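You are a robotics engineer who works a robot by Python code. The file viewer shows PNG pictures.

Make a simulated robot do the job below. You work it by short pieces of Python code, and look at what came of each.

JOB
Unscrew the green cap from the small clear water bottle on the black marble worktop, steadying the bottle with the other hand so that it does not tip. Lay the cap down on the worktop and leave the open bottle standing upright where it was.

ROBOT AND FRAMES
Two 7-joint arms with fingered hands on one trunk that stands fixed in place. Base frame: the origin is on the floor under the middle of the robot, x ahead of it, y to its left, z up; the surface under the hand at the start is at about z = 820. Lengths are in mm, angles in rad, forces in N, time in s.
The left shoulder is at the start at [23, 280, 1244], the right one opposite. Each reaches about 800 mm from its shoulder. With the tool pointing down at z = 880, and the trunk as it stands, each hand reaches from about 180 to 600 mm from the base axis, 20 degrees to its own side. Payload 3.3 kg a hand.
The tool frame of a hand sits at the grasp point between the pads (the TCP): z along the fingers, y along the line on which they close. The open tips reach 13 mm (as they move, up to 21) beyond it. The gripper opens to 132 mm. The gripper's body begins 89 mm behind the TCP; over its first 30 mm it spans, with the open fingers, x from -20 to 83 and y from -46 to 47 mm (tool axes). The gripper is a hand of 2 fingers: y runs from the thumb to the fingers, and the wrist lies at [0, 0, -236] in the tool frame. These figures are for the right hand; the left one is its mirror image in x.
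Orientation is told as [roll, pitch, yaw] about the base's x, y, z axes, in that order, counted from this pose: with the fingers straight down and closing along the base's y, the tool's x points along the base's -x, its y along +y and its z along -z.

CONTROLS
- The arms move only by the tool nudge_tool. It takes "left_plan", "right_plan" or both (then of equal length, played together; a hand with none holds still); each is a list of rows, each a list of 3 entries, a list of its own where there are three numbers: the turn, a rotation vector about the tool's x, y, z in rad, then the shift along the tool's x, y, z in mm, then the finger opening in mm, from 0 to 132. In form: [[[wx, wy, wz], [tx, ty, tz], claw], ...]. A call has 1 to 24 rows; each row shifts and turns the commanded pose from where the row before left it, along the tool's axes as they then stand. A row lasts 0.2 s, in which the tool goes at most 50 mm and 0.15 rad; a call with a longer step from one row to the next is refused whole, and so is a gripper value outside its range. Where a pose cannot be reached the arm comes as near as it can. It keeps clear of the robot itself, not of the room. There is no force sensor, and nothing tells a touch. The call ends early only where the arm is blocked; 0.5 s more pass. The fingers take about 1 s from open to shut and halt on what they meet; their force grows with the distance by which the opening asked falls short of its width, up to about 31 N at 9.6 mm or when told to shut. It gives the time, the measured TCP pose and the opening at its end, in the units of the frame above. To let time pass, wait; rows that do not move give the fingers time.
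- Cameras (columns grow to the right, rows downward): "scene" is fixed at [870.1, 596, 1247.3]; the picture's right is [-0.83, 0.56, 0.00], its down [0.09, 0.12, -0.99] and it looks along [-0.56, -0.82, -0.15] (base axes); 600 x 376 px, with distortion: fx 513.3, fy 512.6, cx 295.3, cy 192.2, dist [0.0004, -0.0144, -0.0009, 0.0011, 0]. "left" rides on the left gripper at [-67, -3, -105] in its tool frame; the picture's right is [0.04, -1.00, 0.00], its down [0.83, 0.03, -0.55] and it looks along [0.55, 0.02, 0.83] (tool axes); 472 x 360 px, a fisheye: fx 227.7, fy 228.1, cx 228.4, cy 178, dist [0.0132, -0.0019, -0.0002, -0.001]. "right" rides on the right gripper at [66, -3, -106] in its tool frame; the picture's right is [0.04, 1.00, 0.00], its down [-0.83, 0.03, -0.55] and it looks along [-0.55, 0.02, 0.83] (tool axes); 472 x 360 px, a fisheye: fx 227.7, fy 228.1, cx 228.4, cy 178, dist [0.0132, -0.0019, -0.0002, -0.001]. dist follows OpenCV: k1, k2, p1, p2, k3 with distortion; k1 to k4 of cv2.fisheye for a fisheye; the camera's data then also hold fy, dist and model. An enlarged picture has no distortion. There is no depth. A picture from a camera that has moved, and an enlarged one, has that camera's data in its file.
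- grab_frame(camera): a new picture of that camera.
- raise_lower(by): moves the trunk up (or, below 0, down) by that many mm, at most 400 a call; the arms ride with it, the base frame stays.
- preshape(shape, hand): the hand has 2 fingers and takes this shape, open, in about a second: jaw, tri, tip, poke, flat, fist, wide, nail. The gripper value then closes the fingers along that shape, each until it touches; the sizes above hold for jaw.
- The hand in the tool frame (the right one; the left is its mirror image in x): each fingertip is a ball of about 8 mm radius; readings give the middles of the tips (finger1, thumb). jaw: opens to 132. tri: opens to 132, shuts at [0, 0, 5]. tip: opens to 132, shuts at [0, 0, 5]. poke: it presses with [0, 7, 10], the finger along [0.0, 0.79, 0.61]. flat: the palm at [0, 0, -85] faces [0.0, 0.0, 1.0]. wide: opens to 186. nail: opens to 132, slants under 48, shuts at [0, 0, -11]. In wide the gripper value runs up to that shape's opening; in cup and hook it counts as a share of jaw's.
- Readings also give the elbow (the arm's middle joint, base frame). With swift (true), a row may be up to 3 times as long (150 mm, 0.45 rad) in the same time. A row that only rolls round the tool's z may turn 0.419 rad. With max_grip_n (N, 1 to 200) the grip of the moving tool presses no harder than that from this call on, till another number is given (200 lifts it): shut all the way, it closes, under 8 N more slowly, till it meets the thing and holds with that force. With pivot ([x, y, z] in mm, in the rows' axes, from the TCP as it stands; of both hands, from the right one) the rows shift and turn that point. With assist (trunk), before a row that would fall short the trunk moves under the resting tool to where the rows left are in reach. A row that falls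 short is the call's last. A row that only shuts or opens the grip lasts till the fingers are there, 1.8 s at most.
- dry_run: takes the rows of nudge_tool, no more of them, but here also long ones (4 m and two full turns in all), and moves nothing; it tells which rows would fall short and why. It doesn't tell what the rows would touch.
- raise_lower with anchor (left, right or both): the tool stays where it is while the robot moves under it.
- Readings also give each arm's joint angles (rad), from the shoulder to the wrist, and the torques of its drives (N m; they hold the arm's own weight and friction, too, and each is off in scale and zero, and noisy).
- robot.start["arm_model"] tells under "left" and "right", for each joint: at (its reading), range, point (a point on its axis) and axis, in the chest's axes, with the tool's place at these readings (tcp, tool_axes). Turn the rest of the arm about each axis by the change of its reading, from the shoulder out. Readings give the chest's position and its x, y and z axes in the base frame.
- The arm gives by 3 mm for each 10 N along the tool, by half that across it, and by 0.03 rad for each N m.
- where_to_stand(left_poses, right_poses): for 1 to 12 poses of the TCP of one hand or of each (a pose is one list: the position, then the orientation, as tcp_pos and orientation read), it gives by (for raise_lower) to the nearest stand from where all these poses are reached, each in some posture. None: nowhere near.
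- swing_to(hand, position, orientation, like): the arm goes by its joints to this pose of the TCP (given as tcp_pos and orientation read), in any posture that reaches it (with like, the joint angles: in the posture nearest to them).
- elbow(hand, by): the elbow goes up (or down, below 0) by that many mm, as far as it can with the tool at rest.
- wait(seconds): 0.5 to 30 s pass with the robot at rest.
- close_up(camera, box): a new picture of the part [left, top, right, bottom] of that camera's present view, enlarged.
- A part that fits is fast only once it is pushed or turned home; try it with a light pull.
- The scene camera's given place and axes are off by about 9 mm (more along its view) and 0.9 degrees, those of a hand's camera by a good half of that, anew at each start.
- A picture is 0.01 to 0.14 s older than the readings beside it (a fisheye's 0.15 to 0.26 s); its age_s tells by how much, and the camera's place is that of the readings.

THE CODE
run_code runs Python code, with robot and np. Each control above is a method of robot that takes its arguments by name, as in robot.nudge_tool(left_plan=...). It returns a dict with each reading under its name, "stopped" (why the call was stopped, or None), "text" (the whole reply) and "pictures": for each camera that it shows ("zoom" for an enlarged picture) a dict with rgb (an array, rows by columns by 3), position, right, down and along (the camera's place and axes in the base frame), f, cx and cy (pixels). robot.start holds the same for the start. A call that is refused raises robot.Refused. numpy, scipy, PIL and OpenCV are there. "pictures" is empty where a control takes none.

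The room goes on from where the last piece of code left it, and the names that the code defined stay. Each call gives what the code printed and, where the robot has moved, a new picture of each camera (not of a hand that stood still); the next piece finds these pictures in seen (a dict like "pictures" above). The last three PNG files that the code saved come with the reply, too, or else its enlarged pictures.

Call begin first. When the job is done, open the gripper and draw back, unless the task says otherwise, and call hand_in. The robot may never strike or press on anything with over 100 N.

Request:
begin()

```text
The code runs in /workdir/runs/start0.
clock: 0.0
left_tcp_pos: [454.9, 280.1, 1172.4]
left_orientation: [0.001, 0.001, -0.002]
left_gripper_width: 131.8
left_shape: jaw
left_fingertips: [[0.4, 73.5, 4.9], [0.2, -74.5, 5.4]]
left_joint angles: [2.402, 0.206, -2.403, 1.131, -1.457, 0.958, -2.513]
left_joint torques: [13.87, -1.25, 3.26, -3.82, -0.01, -0.06, 0.0]
left_elbow: [237.9, 322.4, 1437.0]
right_tcp_pos: [278.3, -395.0, 1186.7]
right_orientation: [0.001, -0.001, 0.0]
right_gripper_width: 131.8
right_shape: jaw
right_fingertips: [[0.1, 74.2, 5.4], [-0.3, -73.7, 5.0]]
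right_joint angles: [-0.017, 2.489, 0.374, 2.026, -1.271, 0.922, 0.808]
right_joint torques: [5.7, 5.24, 3.13, -4.01, 0.0, 0.0, 0.02]
right_elbow: [55.7, -450.6, 1480.9]
trunk travel left (down, up): [-525.0, 236.0]
chest position: [6.3, -1.1, 1242.1]
chest axes: [[0.9998, 0.0, -0.0177], [0.0, 1.0, 0.0008], [0.0177, -0.0008, 0.9998]]
at 0 s; pictures: scene, right, left
```

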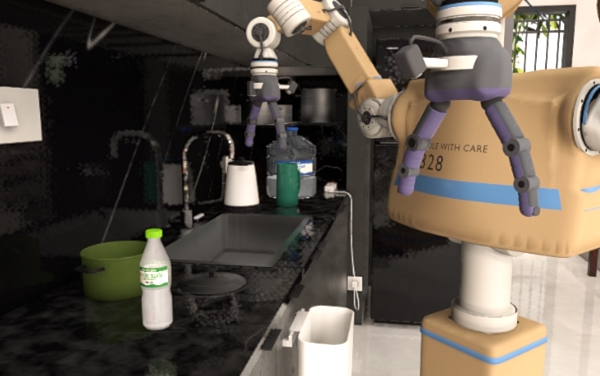

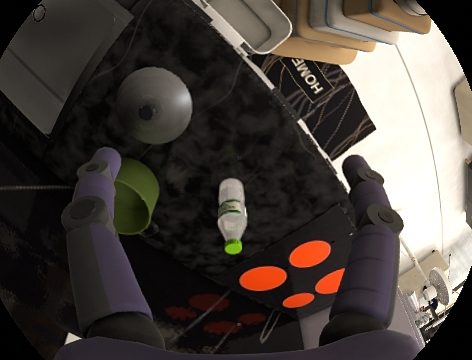

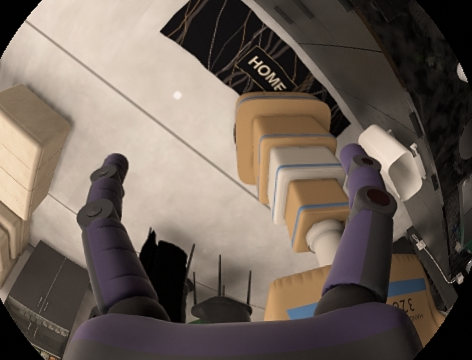

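```python
import json
s=robot.start
for k,v in s.items():
    if k=='pictures':
        for c,p in v.items():
            print(c,{kk:(vv if kk!='rgb' else vv.shape) for kk,vv in p.items()})
    elif k!='text': print(k,v)
r=robot.close_up(camera='scene',box=[100,215,220,345])
print({kk:(vv if kk!='rgb' else vv.shape) for kk,vv in r['pictures']['zoom'].items()})
zs=r['pictures']['zoom']
r=robot.close_up(camera='right',box=[180,165,290,265])
zr=r['pictures']['zoom']
print({kk:(vv if kk!='rgb' else vv.shape) for kk,vv in r['pictures']['zoom'].items()})
```

```text
stopped None
clock 0.0
left_tcp_pos [454.9, 280.1, 1172.4]
left_orientation [0.001, 0.001, -0.002]
left_gripper_width 131.8
left_shape jaw
left_fingertips [[0.4, 73.5, 4.9], [0.2, -74.5, 5.4]]
left_joint angles [2.402, 0.206, -2.403, 1.131, -1.457, 0.958, -2.513]
left_joint torques [13.87, -1.25, 3.26, -3.82, -0.01, -0.06, 0.0]
left_elbow [237.9, 322.4, 1437.0]
right_tcp_pos [278.3, -395.0, 1186.7]
right_orientation [0.001, -0.001, 0.0]
right_gripper_width 131.8
right_shape jaw
right_fingertips [[0.1, 74.2, 5.4], [-0.3, -73.7, 5.0]]
right_joint angles [-0.017, 2.489, 0.374, 2.026, -1.271, 0.922, 0.808]
right_joint torques [5.7, 5.24, 3.13, -4.01, 0.0, 0.0, 0.02]
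right_elbow [55.7, -450.6, 1480.9]
trunk travel left (down, up) [-525.0, 236.0]
chest position [6.3, -1.1, 1242.1]
chest axes [[0.9998, 0.0, -0.0177], [0.0, 1.0, 0.0008], [0.0177, -0.0008, 0.9998]]
scene {'position': array([ 870.1,  596. , 1247.3]), 'right': array([-0.8256,  0.5643,  0.    ]), 'down': array([ 0.0854,  0.125 , -0.9885]), 'along': array([-0.5578, -0.8161, -0.1514]), 'f': 513.3, 'cx': 295.3, 'cy': 192.2, 'fy': 512.6, 'dist': array([ 0.0004, -0.0144, -0.0009,  0.0011,  0.    ]), 'model': 'radial', 'age_s': 0.083, 'rgb': (376, 600, 3)}
right {'position': array([ 210.2, -398.5, 1292.3]), 'right': array([-4.230e-02,  9.991e-01,  2.000e-04]), 'down': array([0.8328, 0.0352, 0.5525]), 'along': array([ 0.552 ,  0.0235, -0.8335]), 'f': 227.7, 'cx': 228.4, 'cy': 178.0, 'fy': 228.1, 'dist': array([ 0.0132, -0.0019, -0.0002, -0.001 ]), 'model': 'fisheye', 'age_s': 0.21, 'rgb': (360, 472, 3)}
left {'position': array([ 521. ,  275.4, 1277.9]), 'right': array([-0.0402, -0.9992, -0.0012]), 'down': array([-0.8325,  0.0328,  0.5531]), 'along': array([-0.5527,  0.0233, -0.8332]), 'f': 227.7, 'cx': 228.4, 'cy': 178.0, 'fy': 228.1, 'dist': array([ 0.0132, -0.0019, -0.0002, -0.001 ]), 'model': 'fisheye', 'age_s': 0.229, 'rgb': (360, 472, 3)}
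arm_model {'left': {'at': [2.4021, 0.20577, -2.40314, 1.13062, -1.45787, 0.95766, -2.51397], 'range': [[-1.15192, 2.96706], [-0.40143, 2.56563], [-2.56563, 2.56563], [0.03491, 2.51327], [-1.46608, 1.46608], [-2.00713, 2.00713], [-3.00197, 3.00197]], 'point': [[16.1, 215.1, 0.7], [16.1, 281.2, 0.7], [73.6, 299.1, 64.0], [225.7, 322.2, 200.7], [405.0, 234.6, 214.6], [439.8, 281.4, 174.5], [440.9, 281.4, 119.5]], 'axis': [[0.0, -1.0, 0.0008], [-0.741, 0.0005, 0.6716], [-0.6574, -0.2049, -0.7252], [0.3972, 0.7235, -0.5646], [-0.3219, -0.4662, -0.824], [-0.8091, 0.5874, -0.0162], [-0.0196, 0.0007, 0.9998]], 'slides': [False, False, False, False, False, False, False], 'tcp': [444.4, 281.3, -61.8], 'tool_axes': [[-0.9998, 0.0002, -0.0196], [0.0002, 1.0, -0.0007], [0.0196, -0.0007, -0.9998]]}, 'right': {'at': [-0.01676, 2.48954, 0.37367, 2.02685, -1.2699, 0.92171, 0.80809], 'range': [[-1.15192, 2.96706], [-0.40143, 2.56563], [-2.56563, 2.56563], [0.03491, 2.51327], [-1.46608, 1.46608], [-2.00713, 2.00713], [-3.00197, 3.00197]], 'point': [[16.1, -213.2, 1.1], [16.1, -279.2, 1.1], [17.1, -332.2, 70.6], [45.7, -447.5, 238.6], [222.7, -354.8, 229.2], [264.4, -393.8, 187.3], [265.5, -393.9, 132.3]], 'axis': [[0.0, -1.0, 0.0008], [-0.9999, 0.0, 0.0137], [0.0108, -0.6062, 0.7953], [-0.3574, 0.7404, 0.5692], [0.421, -0.4163, 0.8059], [0.6903, 0.7234, 0.0131], [0.0202, -0.0012, -0.9998]], 'slides': [False, False, False, False, False, False, False], 'tcp': [269.2, -394.1, -49.0], 'tool_axes': [[-0.9998, -0.0006, -0.0202], [-0.0006, 1.0, -0.0012], [0.0202, -0.0012, -0.9998]]}}
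{'position': array([ 870.1,  596. , 1247.3]), 'right': array([-0.8256,  0.5643,  0.    ]), 'down': array([ 0.0854,  0.125 , -0.9885]), 'along': array([-0.5578, -0.8161, -0.1514]), 'f': 1480.5, 'cx': 691.0, 'cy': -66.1, 'age_s': 0.083, 'rgb': (377, 600, 3)}
{'position': array([ 210.2, -398.5, 1292.3]), 'right': array([-4.230e-02,  9.991e-01,  2.000e-04]), 'down': array([0.8328, 0.0352, 0.5525]), 'along': array([ 0.552 ,  0.0235, -0.8335]), 'f': 912.1, 'cx': 206.2, 'cy': 75.2, 'age_s': 0.21, 'rgb': (472, 472, 3)}
at 0 s; pictures: 002_zoom.png, 003_zoom.png
```

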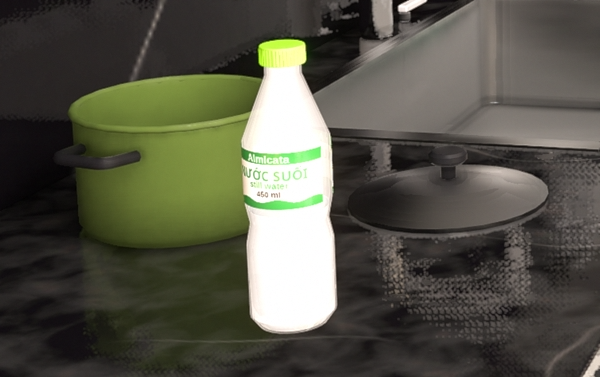

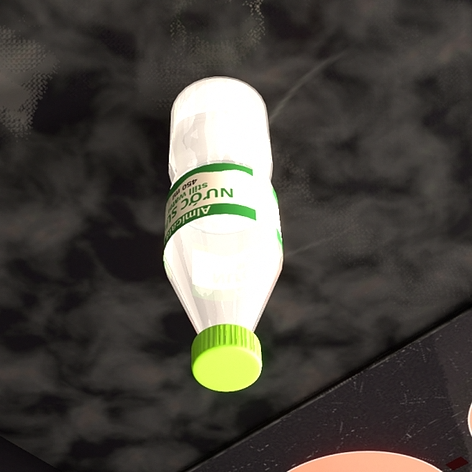

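```python
import cv2
from scipy.spatial.transform import Rotation as Rot
np.set_printoptions(precision=3,suppress=True)
def ray(p,u,v):
    f=p['f']; fy=p.get('fy',f)
    m=p.get('model')
    K=np.array([[f,0,p['cx']],[0,fy,p['cy']],[0,0,1.]])
    if m=='fisheye':
        xd=(u-p['cx'])/f; yd=(v-p['cy'])/fy
        td=np.hypot(xd,yd); k=p['dist']; t=td
        for _ in range(20): t=td/(1+k[0]*t**2+k[1]*t**4+k[2]*t**6+k[3]*t**8)
        s=np.sin(t)/max(td,1e-9)
        d=np.array([xd*s,yd*s,np.cos(t)])
    elif m=='radial':
        x,y=cv2.undistortPoints(np.array([[[u,v]]],float),K,np.array(p['dist']))[0,0]
        d=np.array([x,y,1])
    else:
        d=np.array([(u-p['cx'])/f,(v-p['cy'])/fy,1])
    w=d[0]*np.array(p['right'])+d[1]*np.array(p['down'])+d[2]*np.array(p['along'])
    return np.array(p['position']),w/np.linalg.norm(w)
def proj(p,X):
    X=np.array(X,float)-p['position']
    c=np.array([X@p['right'],X@p['down'],X@p['along']])
    f=p['f']; fy=p.get('fy',f); m=p.get('model')
    if m=='fisheye':
        r=np.hypot(c[0],c[1]); t=np.arctan2(r,c[2]); k=p['dist']
        td=t*(1+k[0]*t**2+k[1]*t**4+k[2]*t**6+k[3]*t**8)
        return np.array([p['cx']+f*td*c[0]/r,p['cy']+fy*td*c[1]/r])
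    return np.array([p['cx']+f*c[0]/c[2],p['cy']+fy*c[1]/c[2]])
def tri(*rays):
    A=np.zeros((3,3));b=np.zeros(3)
    for o,d in rays:
        M=np.eye(3)-np.outer(d,d);A+=M;b+=M@o
    X=np.linalg.solve(A,b)
    return X,[round(float(np.linalg.norm(np.cross(X-o,d))),1) for o,d in rays]
def onz(p,u,v,z):
    o,d=ray(p,u,v); return o+d*(z-o[2])/d[2]
print(tri(ray(zs,282,44),ray(zr,227,368)))
print(tri(ray(zs,293,316),ray(zr,219,115)))
S=robot.start['pictures']
for n,(u,v) in dict(lid=(155,106),pot=(125,195),edge1=(215,30),edge2=(300,140),edge3=(345,195),hob1=(222,270),hob2=(338,205),burner=(263,278),burner2=(310,253),sink=(133,18),sink2=(48,135)).items():
    print(n,onz(S['right'],u,v,820))
from PIL import Image
Image.fromarray(S['right']['rgb']).resize((472*3,360*3),Image.LANCZOS).save('a.png')
Image.fromarray(S['scene']['rgb']).resize((1500,940),Image.LANCZOS).save('b.png')
```

```text
(array([ 545.277, -374.298, 1021.832]), [1.5, 1.5])
(array([ 546.102, -375.156,  826.716]), [2.0, 2.0])
lid [ 342.196 -552.751  820.   ]
pot [ 592.687 -674.238  820.   ]
edge1 [ 182.545 -425.47   820.   ]
edge2 [ 410.159 -223.21   820.   ]
edge3 [567.457 -46.873 820.   ]
hob1 [ 926.993 -391.521  820.   ]
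hob2 [604.865 -57.314 820.   ]
burner [ 982.971 -230.932  820.   ]
burner2 [827.597 -84.019 820.   ]
sink [ 147.285 -592.495  820.   ]
sink2 [ 402.168 -887.843  820.   ]
at 0 s; pictures: a.png, b.png
```

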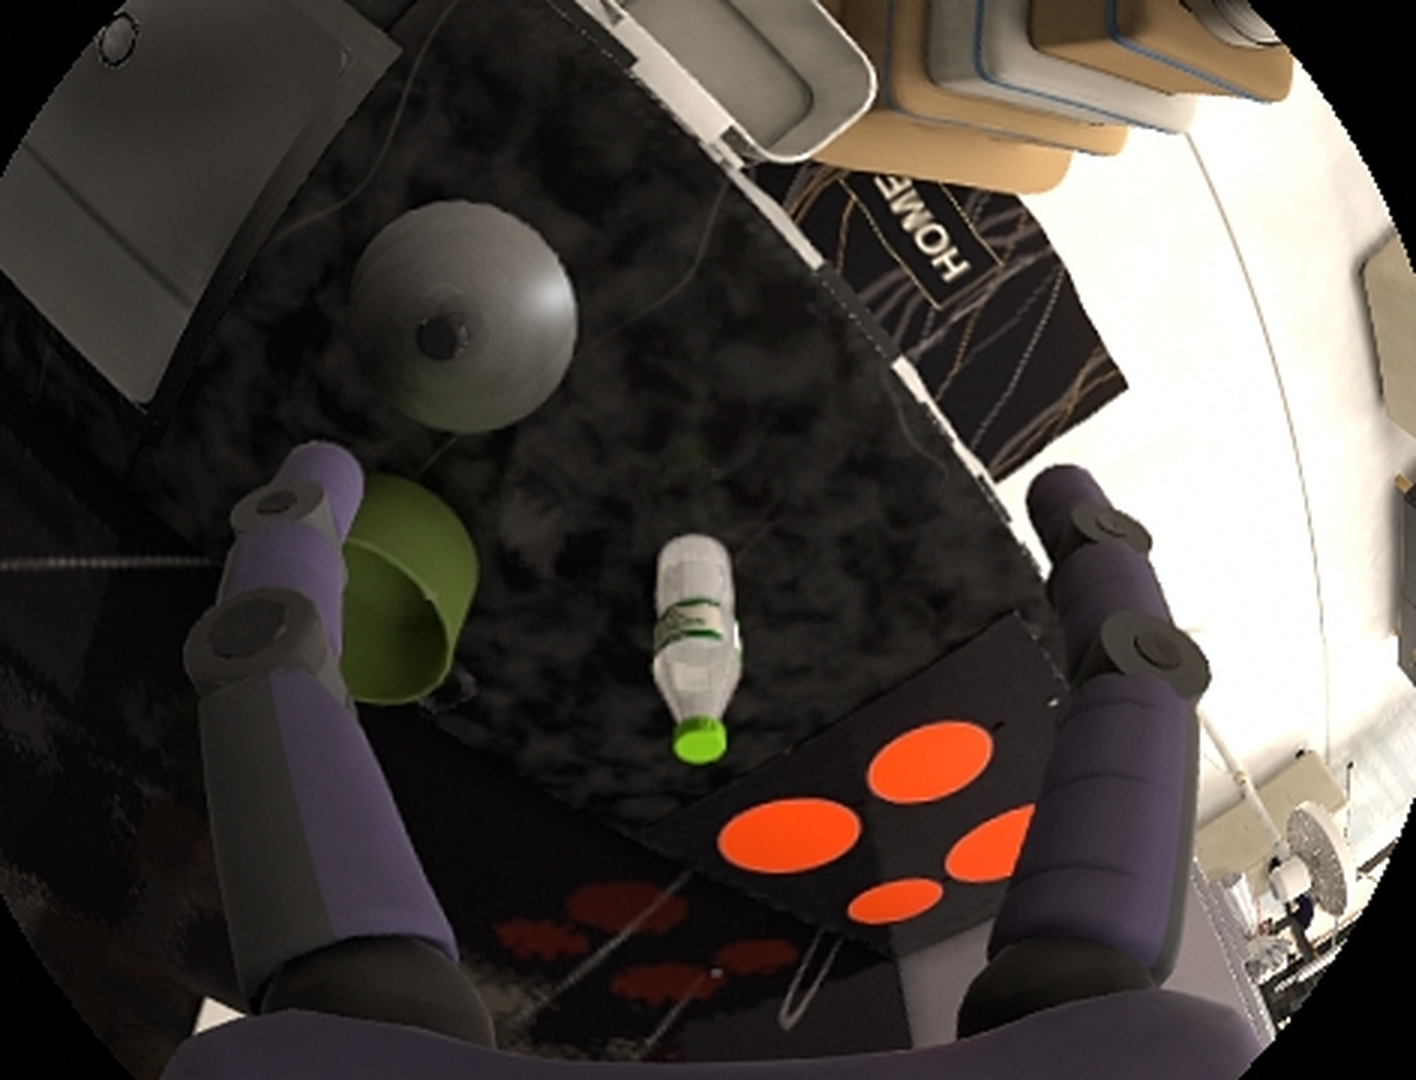

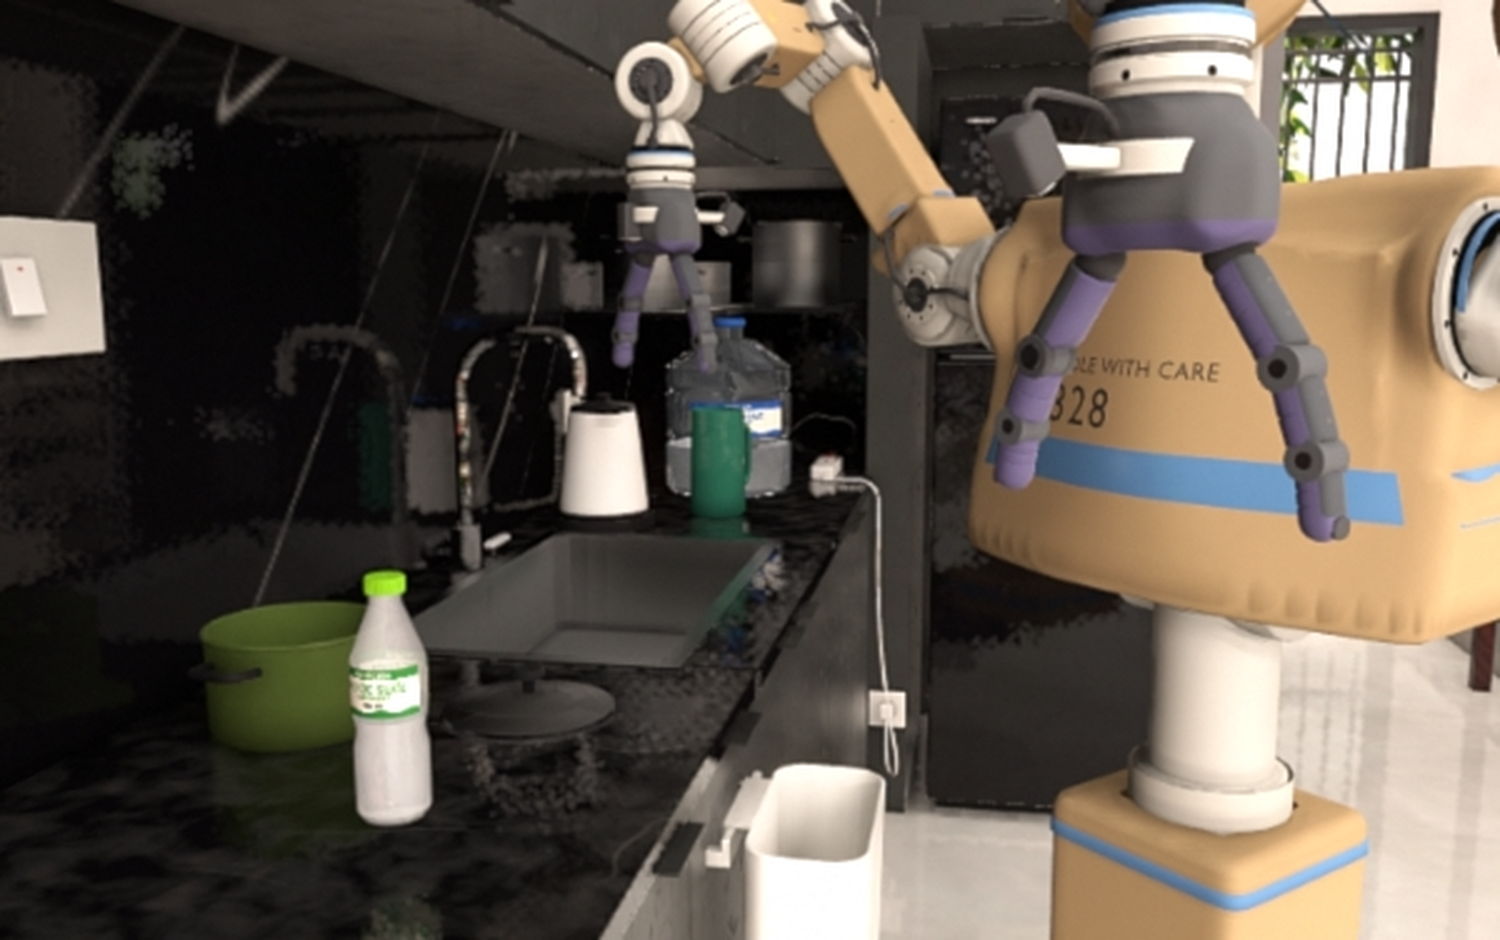

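```python
R0=np.diag([-1.,1,-1])
def o2R(o): return Rot.from_euler('xyz',o).as_matrix()@R0
def R2o(R): return Rot.from_matrix(R@R0).as_euler('xyz')
B=np.array([545.5,-374.5])
for z in (880,910,940):
  for pitch in (-1.5,-1.3,-1.0):
    for yaw in (-0.9,-0.6):
        try:
            r=robot.where_to_stand(left_poses=[[B[0],B[1],z,0,pitch,yaw]])
            print(z,pitch,yaw,r['text'][:300])
        except Exception as e: print('ref',e)
r=robot.where_to_stand(right_poses=[[B[0],B[1],1015,0,0,0]]);print(r['text'])
```

```text
880 -1.5 -0.9 by: None
880 -1.5 -0.6 by: None
880 -1.3 -0.9 by: None
880 -1.3 -0.6 by: None
880 -1.0 -0.9 by: None
880 -1.0 -0.6 by: None
910 -1.5 -0.9 by: None
910 -1.5 -0.6 by: None
910 -1.3 -0.9 by: None
910 -1.3 -0.6 by: None
910 -1.0 -0.9 by: None
910 -1.0 -0.6 by: None
940 -1.5 -0.9 by: None
940 -1.5 -0.6 by: None
940 -1.3 -0.9 by: None
940 -1.3 -0.6 by: None
940 -1.0 -0.9 by: None
940 -1.0 -0.6 by: None
by: 0.0
at 0 s; pictures: scene
```

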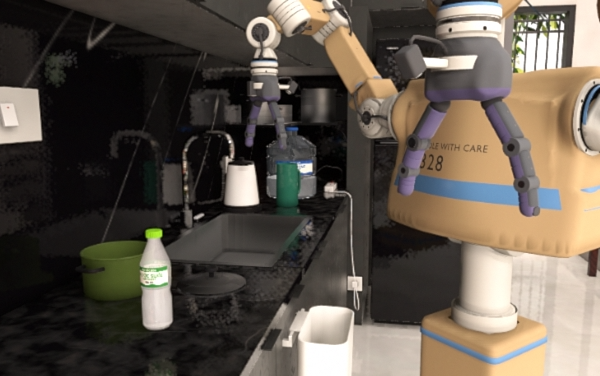

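```python
def wts(**k):
    try:
        r=robot.where_to_stand(**k); return r.get('by')
    except Exception as e: return 'ref '+str(e)
sh=np.array([23,280.])
for (x,y) in [(545,-374),(520,-340),(500,-310),(480,-280),(460,-250),(500,-220),(520,-180),(480,-200)]:
    d=np.array([x,y])-sh; yaw=np.arctan2(d[1],d[0])
    print((x,y),round(np.linalg.norm(d)),[ (z,p,wts(left_poses=[[x,y,z,0,p,yaw]])) for z,p in ((900,-1.5),(900,-1.2),(1015,-1.5))])
```

```text
(545, -374) 837 [(900, -1.5, None), (900, -1.2, None), (1015, -1.5, None)]
(520, -340) 795 [(900, -1.5, None), (900, -1.2, None), (1015, -1.5, None)]
(500, -310) 759 [(900, -1.5, None), (900, -1.2, None), (1015, -1.5, None)]
(480, -280) 723 [(900, -1.5, None), (900, -1.2, None), (1015, -1.5, None)]
(460, -250) 687 [(900, -1.5, -400.0), (900, -1.2, -300.0), (1015, -1.5, -200.0)]
(500, -220) 691 [(900, -1.5, -300.0), (900, -1.2, -300.0), (1015, -1.5, -200.0)]
(520, -180) 677 [(900, -1.5, -200.0), (900, -1.2, -200.0), (1015, -1.5, -100.0)]
(480, -200) 663 [(900, -1.5, -300.0), (900, -1.2, -200.0), (1015, -1.5, -100.0)]
at 0 s; pictures: scene
```

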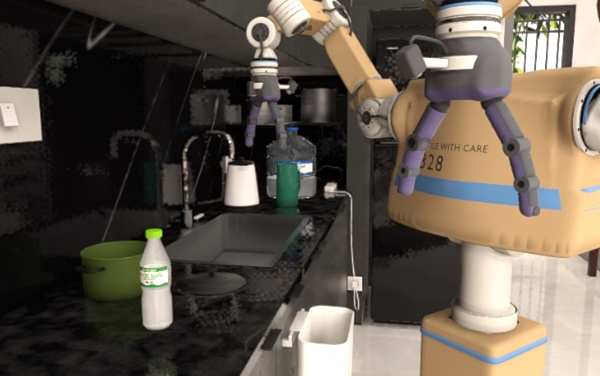

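```python
E0=np.array([410,-223.]);tt=np.array([0.713,0.701]);nn=np.array([0.701,-0.713])
import time
t0=time.time()
for s_ in (40,80,120):
  for d_ in (45,65):
    P=E0+s_*tt+d_*nn
    out=[]
    for p in (-1.5,-1.25):
      for yaw in (-0.8,-1.1):
        out.append((p,yaw,wts(left_poses=[[P[0],P[1],915,0,p,yaw]])))
    print(s_,d_,P.round(),out, 'R',wts(right_poses=[[P[0],P[1],1015,0,0,0]]),round(time.time()-t0))
print(robot.wait(seconds=0.5)['clock'])
```

```text
40 45 [ 470. -227.] [(-1.5, -0.8, -300.0), (-1.5, -1.1, -200.0), (-1.25, -0.8, -200.0), (-1.25, -1.1, -200.0)] R 0.0 2
40 65 [ 484. -241.] [(-1.5, -0.8, -300.0), (-1.5, -1.1, -300.0), (-1.25, -0.8, -300.0), (-1.25, -1.1, -300.0)] R 0.0 3
80 45 [ 499. -199.] [(-1.5, -0.8, -200.0), (-1.5, -1.1, -300.0), (-1.25, -0.8, -200.0), (-1.25, -1.1, -300.0)] R 0.0 3
80 65 [ 513. -213.] [(-1.5, -0.8, -300.0), (-1.5, -1.1, -300.0), (-1.25, -0.8, -300.0), (-1.25, -1.1, -300.0)] R 0.0 4
120 45 [ 527. -171.] [(-1.5, -0.8, -200.0), (-1.5, -1.1, -300.0), (-1.25, -0.8, -200.0), (-1.25, -1.1, -300.0)] R 0.0 5
120 65 [ 541. -185.] [(-1.5, -0.8, -300.0), (-1.5, -1.1, -400.0), (-1.25, -0.8, -300.0), (-1.25, -1.1, -300.0)] R 0.0 5
0.5
at 1 s; pictures: scene
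```

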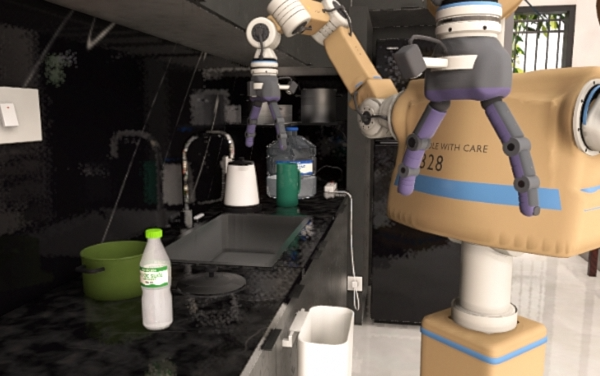

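```python
for s_ in (20,50,80):
  for d_ in (45,60):
    P=E0+s_*tt+d_*nn
    out=[]
    for p in (-1.45,-1.25):
      for yaw in (-0.8,-1.0):
        out.append((p,yaw,wts(left_poses=[[P[0],P[1],915,0,p,yaw]],right_poses=[[P[0],P[1],1015,0,0,0]])))
    print(s_,d_,P.round(),out)
AM=robot.start['arm_model']
def fk(hand,q):
    m=AM[hand]; R=np.eye(3); t=np.zeros(3); pts=[]
    for i in range(7):
        a=np.array(m['axis'][i]);a=a/np.linalg.norm(a);p=np.array(m['point'][i])
        pts.append(R@p+t)
        Ri=Rot.from_rotvec(a*(q[i]-m['at'][i])).as_matrix()
        t=t+R@(p-Ri@p); R=R@Ri
    return R@np.array(m['tcp'])+t, R@np.array(m['tool_axes']).T, np.array(pts)
C0=np.array(robot.start['chest position']);CA=np.array(robot.start['chest axes']).T
from scipy.optimize import least_squares
def ik(hand,pos,R,by,q0,w=0.0):
    rg=np.array(AM[hand]['range']); C=C0+[0,0,by]
    pc=CA.T@(np.array(pos)-C); Rc=CA.T@R
    def f(q):
        p,Rr,_=fk(hand,q)
        return np.r_[(p-pc)/100,Rot.from_matrix(Rr@Rc.T).as_rotvec()*2,w*(q-q0)]
    s=least_squares(f,np.clip(q0,rg[:,0]+1e-3,rg[:,1]-1e-3),bounds=(rg[:,0],rg[:,1]),max_nfev=60)
    pts=fk(hand,s.x)[2]@CA.T+C
    return s.x,np.linalg.norm(s.fun[:6]),pts
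# cabinet estimate from the scene picture: front lower edge, back edge
sc=S['scene']
for nm,(u,v) in dict(f1=(330/2.5,0),f2=(770/2.5,160/2.5),b1=(160/2.5,0),b2=(600/2.5,160/2.5)).items():
    o,d=ray(sc,u,v)
    print(nm,[(dd,(o+d*((dd-(o[:2]-E0)@nn)/(d[:2]@nn))).round()) for dd in (250,300,600)])
```

```text
20 45 [ 456. -241.] [(-1.45, -0.8, None), (-1.45, -1.0, None), (-1.25, -0.8, None), (-1.25, -1.0, None)]
20 60 [ 466. -252.] [(-1.45, -0.8, None), (-1.45, -1.0, None), (-1.25, -0.8, None), (-1.25, -1.0, None)]
50 45 [ 477. -220.] [(-1.45, -0.8, None), (-1.45, -1.0, -100.0), (-1.25, -0.8, -100.0), (-1.25, -1.0, -100.0)]
50 60 [ 488. -231.] [(-1.45, -0.8, None), (-1.45, -1.0, None), (-1.25, -0.8, None), (-1.25, -1.0, None)]
80 45 [ 499. -199.] [(-1.45, -0.8, -100.0), (-1.45, -1.0, -100.0), (-1.25, -0.8, -100.0), (-1.25, -1.0, -100.0)]
80 60 [ 509. -210.] [(-1.45, -0.8, None), (-1.45, -1.0, -100.0), (-1.25, -0.8, -100.0), (-1.25, -1.0, -100.0)]
f1 [(250, array([ 545., -441., 1465.])), (300, array([ 514., -542., 1487.])), (600, array([  323., -1150.,  1615.]))]
f2 [(250, array([ -892., -1854.,  1528.])), (300, array([-1064., -2093.,  1556.])), (600, array([-2098., -3530.,  1721.]))]
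b1 [(250, array([ 698., -290., 1421.])), (300, array([ 681., -377., 1438.])), (600, array([ 581., -897., 1541.]))]
b2 [(250, array([  45., -932., 1408.])), (300, array([  -35., -1082.,  1424.])), (600, array([ -519., -1978.,  1519.]))]
at 1 s; pictures: scene
```

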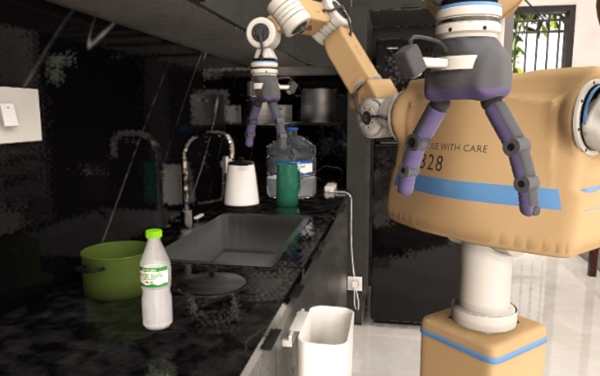

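```python
rng=np.random.default_rng(0)
def best(hand,pos,R,by,n=12):
    rg=np.array(AM[hand]['range']); sols=[]
    for i in range(n):
        q0=np.array(AM[hand]['at']) if i==0 else rng.uniform(rg[:,0],rg[:,1])
        q,e,pts=ik(hand,pos,R,by,q0)
        if e<0.01:
            mg=np.minimum(q-rg[:,0],rg[:,1]-q)
            sols.append((mg[:6].min(),q,pts[3]))
    sols.sort(key=lambda a:-a[0])
    return sols
P=E0+85*tt+52*nn
print(P)
for by in (-100,-150,-200):
    print('by',by)
    for s in best('right',[*P,1015],o2R([0,0,0]),by)[:3]: print(' R',round(s[0],2),s[1],s[2].round())
    for p in (-1.5,-1.3):
        for s in best('left',[*P,915],o2R([0,p,-0.9]),by)[:3]: print(' L',p,round(s[0],2),s[1],s[2].round())
for by in (0,-100,-150):
    for s in best('right',[*B,1015],o2R([0,0,0]),by)[:2]: print(by,' R@B',round(s[0],2),s[1],s[2].round())
```

```text
[ 507.057 -200.491]
by -100
 L -1.5 0.32 [ 0.957 -0.086 -1.544  1.168  0.303 -0.273  2.535] [256. 227. 974.]
 L -1.5 0.29 [ 0.822 -0.108 -1.307  1.179  0.182 -0.232  2.309] [235. 222. 950.]
 L -1.5 0.19 [ 1.377 -0.211 -2.297  1.124  0.57  -0.533 -3.002] [ 293.  198. 1066.]
 L -1.3 0.33 [ 1.096 -0.069 -1.514  1.261  0.005 -0.473  2.722] [ 278.  232. 1009.]
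 L -1.3 0.27 [ 0.854 -0.127 -1.145  1.26  -0.106 -0.487  2.321] [243. 218. 961.]
 L -1.3 0.25 [ 0.797 -0.154 -1.055  1.258 -0.133 -0.496  2.219] [232. 211. 951.]
by -150
 L -1.5 0.35 [ 1.177 -0.048 -1.696  1.307  0.307 -0.437  2.77 ] [287. 238. 974.]
 L -1.5 0.35 [ 1.24  -0.056 -1.791  1.303  0.344 -0.459  2.864] [292. 236. 989.]
 L -1.5 0.25 [ 1.5   -0.153 -2.191  1.287  0.471 -0.581 -3.001] [ 304.  213. 1052.]
 L -1.3 0.33 [ 1.06  -0.076 -1.268  1.356 -0.172 -0.575  2.616] [276. 231. 955.]
 L -1.3 0.32 [ 1.028 -0.086 -1.223  1.355 -0.184 -0.581  2.565] [272. 229. 948.]
 L -1.3 0.27 [ 1.62  -0.13  -2.043  1.36   0.058 -0.54  -2.813] [ 308.  217. 1090.]
by -200
 L -1.5 0.34 [ 0.998 -0.064 -1.245  1.414  0.036 -0.493  2.452] [268. 235. 890.]
 L -1.5 0.31 [ 1.582 -0.092 -2.046  1.4    0.332 -0.601 -3.002] [ 310.  228. 1029.]
 L -1.5 0.31 [ 1.591 -0.096 -2.059  1.399  0.336 -0.604 -2.988] [ 310.  227. 1031.]
 L -1.3 0.35 [ 1.264 -0.054 -1.337  1.41  -0.285 -0.612  2.892] [299. 237. 958.]
 L -1.3 0.35 [ 1.571 -0.055 -1.739  1.418 -0.158 -0.548 -2.957] [ 312.  236. 1034.]
 L -1.3 0.34 [ 1.601 -0.062 -1.78   1.418 -0.144 -0.544 -2.914] [ 311.  234. 1041.]
0  R@B 0.02 [ 1.57   0.067 -0.062  0.055  1.013 -1.645 -2.648] [ 314. -298. 1267.]
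-100  R@B 0.01 [ 1.666  0.114 -0.322  0.213  0.834 -1.997 -2.498] [ 310. -305. 1193.]
-100  R@B 0.0 [ 1.661  0.238  0.301  0.227 -0.833 -2.007 -1.002] [ 301. -357. 1191.]
-150  R@B 0.01 [ 1.784  0.22   0.17   0.18  -0.523 -2.001 -1.271] [ 295. -349. 1176.]
at 1 s; pictures: none, as the robot has not moved
```

```python
def best2(hand,pos,R,by,n=25,free7=True):
    rg=np.array(AM[hand]['range']).copy(); 
    if free7: rg[6]=[-7,7]
    C=C0+[0,0,by]; pc=CA.T@(np.array(pos)-C); Rc=CA.T@R
    sols=[]
    def f(q,w):
        p,Rr,_=fk(hand,q)
        mg=np.minimum(q-rg[:,0],rg[:,1]-q)[:6]
        return np.r_[(p-pc)/100,Rot.from_matrix(Rr@Rc.T).as_rotvec()*2,w*np.maximum(0,0.6-mg)**2]
    for i in range(n):
        q0=np.array(AM[hand]['at']) if i==0 else rng.uniform(rg[:,0],rg[:,1])
        if i: q0[6]=rng.uniform(-2,2)
        s=least_squares(f,q0,bounds=(rg[:,0],rg[:,1]),max_nfev=40,args=(0.15,))
        if np.linalg.norm(s.fun[:6])<0.02:
            q=s.x; mg=np.minimum(q-rg[:,0],rg[:,1]-q)[:6].min()
            if not any(np.abs(q[:6]-o[1][:6]).max()<0.3 for o in sols):
                sols.append((mg,q,(fk(hand,q)[2]@CA.T+C)[3]))
    sols.sort(key=lambda a:-a[0]); return sols
t0=time.time()
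for nm,pos,by in (('B',[*B,1015],0),('P',[*P,1015],0),('P',[*P,1015],-100)):
    for s in best2('right',pos,o2R([0,0,0]),by,n=16)[:4]: print(nm,by,round(s[0],2),s[1],s[2].round())
print(time.time()-t0)
```

```text
B 0 0.19 [ 1.466  0.266  0.245  0.245 -1.039 -1.818 -0.838] [ 303. -363. 1237.]
B 0 0.19 [ 1.47   0.088 -0.204  0.245  1.039 -1.819  3.623] [ 314. -300. 1237.]
P 0 0.24 [ 1.982  0.036 -2.322  0.938 -1.192  0.744  0.894] [ 299. -270. 1338.]
8.428812503814697
at 1 s; pictures: none, as the robot has not moved
```

```python
st=robot.wait(seconds=0.5)
grip={'left':132.,'right':132.}
def pose(h): return np.array(st[h+'_tcp_pos'],float),o2R(st[h+'_orientation'])
def rows_between(p0,Ra,p1,Rb,g,step=30,astep=0.12,n=None):
    rv=Rot.from_matrix(Ra.T@Rb).as_rotvec()
    if n is None: n=max(1,int(np.ceil(max(np.linalg.norm(p1-p0)/step,np.linalg.norm(rv)/astep))))
    rows=[];R=Ra.copy();dR=Rot.from_rotvec(rv/n).as_matrix()
    for i in range(n):
        rows.append([(rv/n).tolist(),(R.T@((p1-p0)/n)).tolist(),float(g)]);R=R@dR
    return rows
def show(r=None):
    r=r or st
    for h in ('left','right'):
        print(h,r[h+'_tcp_pos'],r[h+'_orientation'],'w',r[h+'_gripper_width'],'q',r[h+'_joint angles'],'elb',r[h+'_elbow'])
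    print('chest',r['chest position'],r['chest axes'][0],'t',r['clock'],'stopped',r['stopped'])
def nudge(h,rows,**k):
    global st
    for i in range(0,len(rows),24):
        st=robot.nudge_tool(**{h+'_plan':rows[i:i+24]},**k)
        if st['stopped']: print('STOPPED',st['stopped']);return False
    grip[h]=rows[-1][2]
    return True
def goto(h,p,R=None,g=None,step=30,astep=0.12,**k):
    p0,Ra=pose(h)
    if R is None: R=Ra
    R=np.array(R)
    if R.shape==(3,): R=o2R(R)
    if g is None: g=grip[h]
    return nudge(h,rows_between(p0,Ra,np.array(p,float),R,g,step,astep),**k)
def dry(h,wps,n=4):
    p0,Ra=pose(h);rows=[]
    for p,o in wps:
        Rb=o2R(o);rows+=rows_between(p0,Ra,np.array(p,float),Rb,grip[h],n=n);p0,Ra=np.array(p,float),Rb
    r=robot.dry_run(**{h+'_plan':rows});print(r['text']);return r
r=dry('right',[([450,-380,1120],[0,0,0]),([*B,1070],[0,0,0]),([*B,1012],[0,0,0]),([*B,1035],[0,0,0]),([*P,1035],[0,0,0]),([*P,1012],[0,0,0])])
print(r.keys())
```

```text
right hand would fall short: row 4, 5, 6, 7, 8, 19, 20 (row 4: joint 2, 5 at its end (1 is at the shoulder); short by 34.0 mm and 0.0 rad; another posture of the arm reaches the last pose; with assist the robot looks for a place from which the rows are in reach)
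right fingertips at the last pose, as now bent (base frame): [[506.0, -127.0, 1008.0], [506.0, -275.0, 1008.0]]
dict_keys(['stopped', 'text', 'right hand would fall short', 'right fingertips at the last pose, as now bent (base frame)', 'pictures'])
at 1 s; pictures: scene
```

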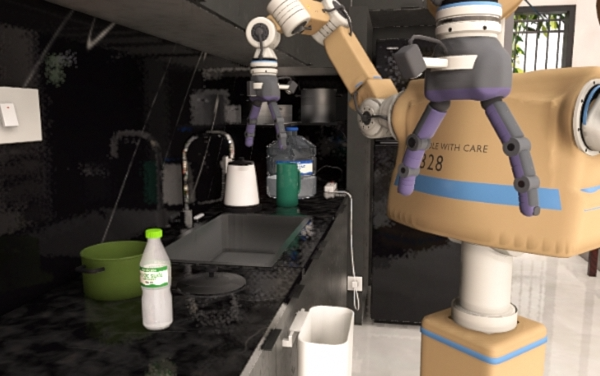

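```python
def skew(a): return np.array([[0,-a[2],a[1]],[a[2],0,-a[0]],[-a[1],a[0],0]])
_M={}
for h in ('left','right'):
    m=AM[h];ax=np.array(m['axis']);ax/=np.linalg.norm(ax,axis=1)[:,None]
    _M[h]=(ax,np.array(m['point']),np.array(m['at']),np.array([skew(a) for a in ax]),np.array(m['tcp']),np.array(m['tool_axes']).T,np.array(m['range']))
def fkb(h,Q):
    ax,pt,at,K,tcp,TA,rg=_M[h];N=len(Q)
    R=np.tile(np.eye(3),(N,1,1));t=np.zeros((N,3));Ps=[];As=[]
    for i in range(7):
        Ps.append(R@pt[i]+t);As.append(R@ax[i])
        d=(Q[:,i]-at[i])[:,None,None]
        Ri=np.eye(3)+np.sin(d)*K[i]+(1-np.cos(d))*(K[i]@K[i])
        t=t+np.einsum('nij,nj->ni',R,pt[i]-Ri@pt[i]);R=R@Ri
    return R@tcp+t,R@TA,np.stack(Ps,1),np.stack(As,1)
def ikb(h,pos,Rt,by,N=300,free7=False,it=50):
    rg=_M[h][6].copy()
    Q=rng.uniform(rg[:,0],rg[:,1],(N,7))
    if free7: rg[6]=[-20,20]
    C=C0+[0,0,by]; pc=CA.T@(np.array(pos)-C); Rc=CA.T@Rt
    for k in range(it):
        p,R,Ps,As=fkb(h,Q)
        e=np.concatenate([(pc-p)/300,Rot.from_matrix(Rc@R.transpose(0,2,1)).as_rotvec()],1)
        J=np.concatenate([np.cross(As,p[:,None]-Ps)/300,As],2).transpose(0,2,1)
        dq=(J.transpose(0,2,1)@np.linalg.solve(J@J.transpose(0,2,1)+1e-3*np.eye(6),e[...,None]))[...,0]
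        dq/=np.maximum(1,np.abs(dq).max(1)/0.5)[:,None]
        Q=np.clip(Q+dq,rg[:,0],rg[:,1])
    ok=np.linalg.norm(e,axis=1)<0.004
    Q=Q[ok];mg=np.minimum(Q-rg[:,0],rg[:,1]-Q).min(1) if len(Q) else np.array([])
    o=np.argsort(-mg)
    return Q[o],mg[o],(Ps[ok][o]@CA.T+C)
def fams(h,pos,Rt,by,**k):
    Q,mg,Ps=ikb(h,pos,Rt,by,**k);out=[]
    for q,m,p in zip(Q,mg,Ps):
        if not any(np.abs(q[:6]-o[1][:6]).max()<1.2 for o in out): out.append((m,q,p[3]))
    return out
t0=time.time()
for nm,xy in (('B',B),('P',np.array([495,-205.]))):
  for by in (200,100,50,0,-50,-100):
    print(nm,by)
    for s in fams('right',[*xy,1015],o2R([0,0,0]),by,free7=True)[:3]: print('    ',round(s[0],2),s[1][:6].round(2),s[2].round())
print(time.time()-t0)
for p in (-1.4,-1.2,-1.0):
  for z in (915,945):
    r=dry('left',[([495,-205,z],[0,p,-0.85])],n=8)
```

```text
B 200
B 100
     0.37 [ 1.22  0.08 -0.02  0.41  0.85 -1.64] [ 304. -304. 1266.]
     0.34 [ 1.23  0.26  0.13  0.37 -0.86 -1.61] [ 295. -358. 1271.]
B 50
     0.26 [ 1.36  0.08 -0.1   0.3   1.01 -1.7 ] [ 312. -301. 1256.]
     0.22 [ 1.3   0.24  0.26  0.4  -0.97 -1.79] [ 300. -357. 1240.]
B 0
     0.12 [ 1.43  0.11 -0.26  0.33  1.03 -1.89] [ 314. -304. 1225.]
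     0.1 [ 1.41  0.24  0.33  0.36 -1.02 -1.91] [ 304. -358. 1221.]
B -50
     0.1 [ 1.61  0.27  0.22  0.13 -0.98 -1.85] [ 300. -365. 1229.]
     0.08 [ 1.62  0.08 -0.22  0.12  0.97 -1.84] [ 312. -298. 1231.]
B -100
     0.04 [ 1.73  0.09 -0.24  0.07  0.81 -1.89] [ 306. -300. 1213.]
     0.0 [ 1.76  0.26  0.16  0.04 -0.79 -1.86] [ 294. -361. 1218.]
P 200
     0.39 [ 1.48  0.04 -2.17  0.69 -1.07  0.37] [ 311. -267. 1395.]
     0.37 [ 0.88 -0.03 -0.    0.71 -1.05 -1.59] [ 263. -272. 1277.]
     0.29 [ 0.72 -0.11 -0.22  1.    0.39 -1.72] [ 231. -242. 1242.]
P 100
     0.34 [ 1.77  0.12 -2.23  1.02 -1.1   0.48] [ 312. -293. 1380.]
     0.01 [ 1.87 -0.39  2.5   1.11  0.9   0.58] [ 294. -185. 1398.]
P 50
     0.3 [ 1.9   0.12 -2.26  1.08 -1.12  0.58] [ 305. -293. 1367.]
     0.01 [ 1.99 -0.39  2.52  1.14  0.97  0.65] [ 285. -185. 1380.]
P 0
     0.26 [ 2.02  0.1  -2.31  1.09 -1.15  0.7 ] [ 295. -288. 1350.]
     0.01 [ 2.1  -0.36  2.55  1.13  1.03  0.75] [ 276. -192. 1358.]
P -50
     0.22 [ 2.11  0.05 -2.33  1.   -1.25  0.82] [ 285. -275. 1322.]
     0.07 [ 2.12 -0.33  2.45  0.97  1.3   0.79] [ 276. -203. 1317.]
P -100
     0.1 [ 2.18 -0.05 -2.46  0.84 -1.34  1.03] [ 275. -248. 1287.]
4.064464807510376
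left hand would fall short: row 8 (row 8: the arm would meet the robot's body; short by 16.0 mm and 0.052 rad; the last pose is in reach with the trunk moved by -50.0 mm; with assist the robot looks for a place from which the rows are in reach)
left fingertips at the last pose, as now bent (base frame): [[552.0, -160.0, 915.0], [440.0, -259.0, 915.0]]
left hand would fall short: row 8 (row 8: the arm would meet the robot's body; short by 9.0 mm and 0.017 rad; another posture of the arm reaches the last pose; with assist the robot looks for a place from which the rows are in reach)
left fingertips at the last pose, as now bent (base frame): [[552.0, -160.0, 945.0], [440.0, -259.0, 945.0]]
left hand would fall short: row 8 (row 8: the arm would meet the robot's body; short by 9.0 mm and 0.017 rad; another posture of the arm reaches the last pose; with assist the robot looks for a place from which the rows are in reach)
left fingertips at the last pose, as now bent (base frame): [[551.0, -160.0, 914.0], [440.0, -258.0, 914.0]]
every row is in reach
left fingertips at the last pose, as now bent (base frame): [[552.0, -160.0, 944.0], [440.0, -258.0, 944.0]]
left hand would fall short: row 8 (row 8: the arm would meet the robot's body; short by 19.0 mm and 0.035 rad; another posture of the arm reaches the last pose; with assist the robot looks for a place from which the rows are in reach)
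left fingertips at the last pose, as now bent (base frame): [[551.0, -159.0, 912.0], [439.0, -258.0, 912.0]]
left hand would fall short: row 8 (row 8: the arm would meet the robot's body; short by 12.0 mm and 0.035 rad; another posture of the arm reaches the last pose; with assist the robot looks for a place from which the rows are in reach)
left fingertips at the last pose, as now bent (base frame): [[551.0, -159.0, 943.0], [439.0, -258.0, 942.0]]
at 1 s; pictures: scene
```

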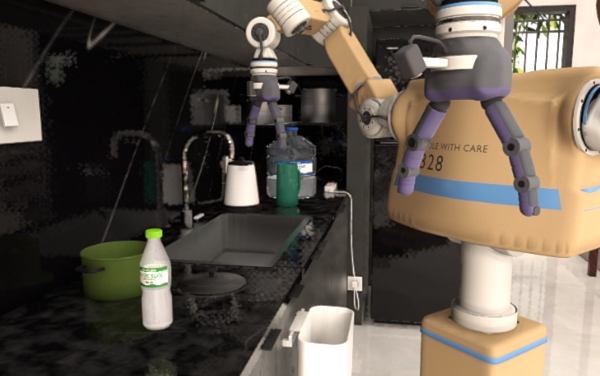

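```python
r=robot.close_up(camera='scene',box=[105,222,215,336]);z1=r['pictures']['zoom']
img=z1['rgb'].astype(int);print(img.shape)
def onplane(p,u,v,xy):
    o,d=ray(p,u,v);n=np.r_[np.array(xy)-o[:2],0];n/=np.linalg.norm(n)
    X=o+d*((np.r_[xy,0]-o)@n)/(d@n);side=np.cross(n,[0,0,1]);return X,(X-np.r_[xy,0])@side
img0=zs['rgb'].astype(int)
for v in range(38,338,6):
    m=np.where(img0[v,225:350].max(1)>190)[0]
    if len(m):
        a,sa=onplane(zs,225+m[0]-.5,v,B);b,sb=onplane(zs,225+m[-1]+.5,v,B)
        print(v,round((a[2]+b[2])/2),round(sb-sa,1),round((sa+sb)/2,1))
```

```text
(377, 600, 3)
44 1021 29.5 1.4
50 1017 30.1 0.9
56 1012 30.8 1.0
62 1008 30.2 0.5
68 1004 23.0 1.3
74 1000 24.3 1.2
80 995 27.6 1.3
86 991 30.9 1.5
92 987 34.2 1.7
98 983 37.5 1.2
104 979 40.9 1.4
110 974 44.2 1.6
116 970 47.5 1.8
122 966 50.9 1.9
128 962 53.5 1.8
134 957 56.9 2.0
140 953 59.5 1.2
146 949 58.9 1.3
152 944 51.8 5.4
158 940 55.7 3.3
164 936 59.0 1.5
170 932 58.4 2.3
176 927 59.8 1.5
182 923 59.8 1.3
188 919 59.2 0.8
194 915 57.9 1.3
200 910 51.3 3.7
206 906 55.9 0.6
212 902 54.6 0.4
218 897 53.4 0.9
224 893 54.1 1.7
230 888 56.1 1.9
236 884 57.5 1.7
242 880 58.2 1.2
248 875 58.9 1.4
254 871 58.9 1.2
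260 867 58.3 1.4
266 862 58.3 1.2
272 858 58.4 1.1
278 854 57.7 1.2
284 849 58.4 1.4
290 845 57.8 1.5
296 840 57.9 1.4
302 836 57.2 1.5
308 832 56.6 1.0
314 827 53.2 -0.2
320 823 48.5 -0.7
326 819 37.0 -3.3
at 1 s; pictures: 116_zoom.png
```

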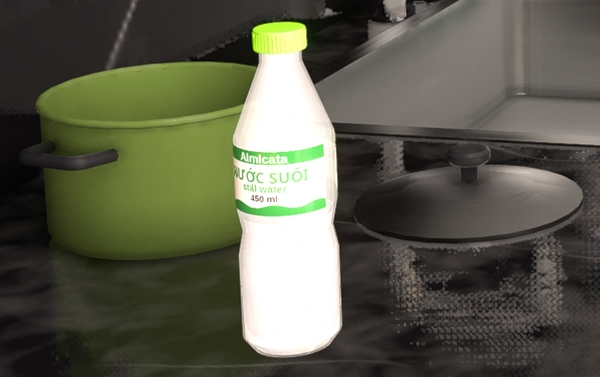

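```python
def side(yaw,down,camup=True,hand='right'):
    z=np.array([np.cos(yaw)*np.cos(down),np.sin(yaw)*np.cos(down),-np.sin(down)])
    up=np.array([np.cos(yaw)*np.sin(down),np.sin(yaw)*np.sin(down),np.cos(down)])
    x=up if (camup==(hand=='right')) else -up
    return np.stack([x,np.cross(z,x),z],1)
P=np.array([500,-205.])
for by in (0,-60):
 for yaw in (0,0.3):
  for down in (0.15,0.35):
    Rs=side(yaw,down)
    for nm,pos in (('pre',np.r_[B,930]-130*Rs[:,2]),('B',[*B,930]),('P',[*P,930])):
        f=fams('right',pos,Rs,by,N=120)
        print(by,yaw,down,nm,[(round(s[0],2),s[1].round(2).tolist(),s[2].round().tolist()) for s in f[:1]])
```

```text
0 0 0.15 pre [(np.float64(0.4), [-0.17, 1.06, -0.86, 2.12, 0.96, -0.32, 2.19], [11.0, -524.0, 1081.0])]
0 0 0.15 B [(np.float64(0.81), [0.0, 0.52, -0.22, 1.7, 0.16, -0.25, 2.08], [47.0, -420.0, 987.0])]
0 0 0.15 P [(np.float64(0.67), [0.03, 0.27, -0.72, 1.85, 0.73, -0.37, 1.66], [48.0, -341.0, 958.0])]
0 0 0.35 pre [(np.float64(0.2), [1.14, 1.27, -2.29, 2.31, 1.18, -0.71, 2.4], [109.0, -553.0, 1180.0])]
0 0 0.35 B [(np.float64(0.71), [0.04, 0.5, -0.08, 1.81, -0.12, -0.57, 2.13], [58.0, -419.0, 987.0])]
0 0 0.35 P [(np.float64(0.56), [0.21, 0.39, -0.9, 1.95, 0.88, -0.77, 1.68], [93.0, -370.0, 973.0])]
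0 0.3 0.15 pre [(np.float64(0.63), [-0.4, 0.49, 0.5, 1.88, -0.61, 0.11, 2.14], [-56.0, -430.0, 1004.0])]
0 0.3 0.15 B [(np.float64(0.88), [0.06, 0.47, 0.17, 1.52, -0.52, 0.01, 2.01], [61.0, -417.0, 987.0])]
0 0.3 0.15 P [(np.float64(0.67), [0.51, 0.79, -1.41, 1.84, 0.79, -0.4, 2.29], [133.0, -467.0, 1047.0])]
0 0.3 0.35 pre [(np.float64(0.47), [-0.29, 0.55, 0.62, 2.05, -0.91, -0.2, 2.39], [-26.0, -448.0, 1008.0])]
0 0.3 0.35 B [(np.float64(0.82), [0.11, 0.57, 0.13, 1.63, -0.63, -0.26, 2.19], [73.0, -440.0, 1003.0])]
0 0.3 0.35 P [(np.float64(0.53), [0.58, 0.86, -1.32, 1.98, 0.49, -0.67, 2.41], [141.0, -483.0, 1068.0])]
-60 0 0.15 pre [(np.float64(0.19), [0.41, 1.27, -1.54, 2.32, 1.26, -0.48, 2.17], [66.0, -551.0, 1079.0])]
-60 0 0.15 B [(np.float64(0.63), [0.08, 0.77, -0.41, 1.89, 0.28, -0.46, 2.27], [63.0, -475.0, 968.0])]
-60 0 0.15 P [(np.float64(0.48), [0.19, 0.38, -0.92, 2.03, 0.97, -0.6, 1.58], [89.0, -368.0, 912.0])]
-60 0 0.35 pre [(np.float64(0.04), [-0.44, 1.0, 0.11, 2.47, -0.02, -0.84, 2.59], [-20.0, -527.0, 1031.0])]
-60 0 0.35 B [(np.float64(0.57), [0.14, 0.2, 0.31, 1.95, -0.54, -0.8, 2.01], [85.0, -346.0, 905.0])]
-60 0 0.35 P [(np.float64(0.39), [0.29, 0.35, -0.91, 2.11, 1.08, -0.95, 1.42], [117.0, -359.0, 917.0])]
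-60 0.3 0.15 pre [(np.float64(0.47), [-0.25, 0.38, 0.77, 2.04, -0.97, -0.05, 2.26], [-27.0, -407.0, 924.0])]
-60 0.3 0.15 B [(np.float64(0.79), [0.05, 0.58, 0.16, 1.72, -0.52, -0.12, 2.21], [60.0, -444.0, 943.0])]
-60 0.3 0.15 P [(np.float64(0.47), [0.69, 0.88, -1.53, 2.05, 0.82, -0.58, 2.29], [152.0, -487.0, 1022.0])]
-60 0.3 0.35 pre [(np.float64(0.34), [-0.18, 0.62, 0.74, 2.17, -1.13, -0.26, 2.64], [-0.0, -465.0, 957.0])]
-60 0.3 0.35 B [(np.float64(0.66), [0.17, 0.59, 0.23, 1.77, -0.81, -0.39, 2.35], [87.0, -447.0, 951.0])]
-60 0.3 0.35 P [(np.float64(0.37), [0.04, 0.02, 0.11, 2.14, -0.62, -0.87, 1.94], [57.0, -290.0, 892.0])]
at 1 s; pictures: none, as the robot has not moved
```

```python
Rs=side(0.2,0.25)
for pos in ([400,-400,1150],[430,-400,1150]):
  for dn in (0.0,0.25):
    print(pos,dn,[(round(s[0],2),s[1].round(2).tolist(),s[2].round().tolist()) for s in fams('right',pos,side(0.2,dn),0,N=200)[:3]])
print(R2o(Rs),R2o(side(0.2,0.05)))
```

```text
[400, -400, 1150] 0.0 [(np.float64(0.05), [2.32, 2.26, -2.4, 2.47, -0.13, -0.23, 2.7], [-90.0, -518.0, 1114.0]), (np.float64(0.05), [-1.06, 1.03, 0.76, 2.47, 0.15, -0.23, 2.68], [-84.0, -540.0, 1162.0]), (np.float64(0.04), [1.11, 1.85, -1.87, 2.47, 0.75, -0.21, 2.65], [-29.0, -568.0, 1260.0])]
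[400, -400, 1150] 0.25 []
[430, -400, 1150] 0.0 [(np.float64(0.13), [0.04, 0.36, 0.93, 2.38, -1.22, -0.28, 2.68], [45.0, -404.0, 979.0]), (np.float64(0.13), [-0.35, 1.93, -0.7, 2.38, 1.2, -0.28, 2.73], [73.0, -560.0, 1314.0]), (np.float64(0.13), [0.87, 1.76, -1.59, 2.39, 0.74, -0.27, 2.72], [3.0, -572.0, 1259.0])]
[430, -400, 1150] 0.25 []
[ 0.     1.321 -2.942] [ 0.     1.521 -2.942]
at 1 s; pictures: none, as the robot has not moved
```

```python
nudge('right',[[[0,0,0],[0,0,0],40]])
st=robot.raise_lower(by=100);show()
tgt=[450,-390,1160];Rt=side(0.2,0.1)
f=fams('right',tgt,Rt,100,N=200)
print([(round(s[0],2),s[1].round(2).tolist(),s[2].round().tolist()) for s in f[:4]])
Q,mg,Ps=ikb('right',tgt,Rt,100,N=400)
i=np.argmin(np.linalg.norm(Q-np.array([0,0.7,0.2,2.1,-0.3,-0.2,2.4]),axis=1));print(Q[i],Ps[i,3])
st=robot.swing_to(hand='right',position=tgt,orientation=R2o(Rt).tolist(),like=Q[i].tolist());show()
```

```text
left [455.4, 278.3, 1269.7] [0.001, 0.001, -0.002] w 131.8 q [2.454, 0.166, -2.56, 1.201, -1.241, 1.065, -2.382] elb [222.8, 312.1, 1549.1]
right [277.5, -395.2, 1287.8] [0.003, 0.001, 0.0] w 39.8 q [-0.007, 2.545, 0.305, 2.023, -1.189, 0.951, 0.819] elb [47.7, -437.1, 1587.0]
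chest [5.1, -0.1, 1340.7] [1.0, 0.0, -0.0066] t 5.8 stopped None
[(np.float64(0.31), [-0.05, 0.22, 0.79, 2.21, -1.09, -0.32, 2.33], [25.0, -363.0, 1062.0]), (np.float64(0.3), [1.24, 1.53, -2.12, 2.22, 0.83, -0.29, 2.64], [51.0, -570.0, 1317.0]), (np.float64(0.29), [-0.03, 1.52, -0.81, 2.22, 0.76, -0.29, 2.63], [41.0, -570.0, 1308.0]), (np.float64(0.01), [2.96, 1.63, 2.49, 2.22, 0.75, -0.28, 2.63], [38.0, -570.0, 1306.0])]
[-0.4    0.702  0.395  2.229 -0.336 -0.257  2.447] [ -40.383 -476.606 1135.027]
left [452.3, 280.1, 1271.1] [0.001, 0.001, -0.002] w 131.8 q [2.449, 0.175, -2.548, 1.208, -1.244, 1.051, -2.379] elb [225.3, 315.6, 1553.9]
right [449.7, -390.2, 1159.7] [-0.02, 1.472, -2.96] w 40.0 q [-0.429, 0.719, 0.38, 2.236, -0.297, -0.257, 2.447] elb [-45.8, -476.7, 1141.3]
chest [3.8, -1.7, 1343.5] [1.0, 0.0, -0.0058] t 9.0 stopped None
at 9 s; pictures: scene, right, left
```

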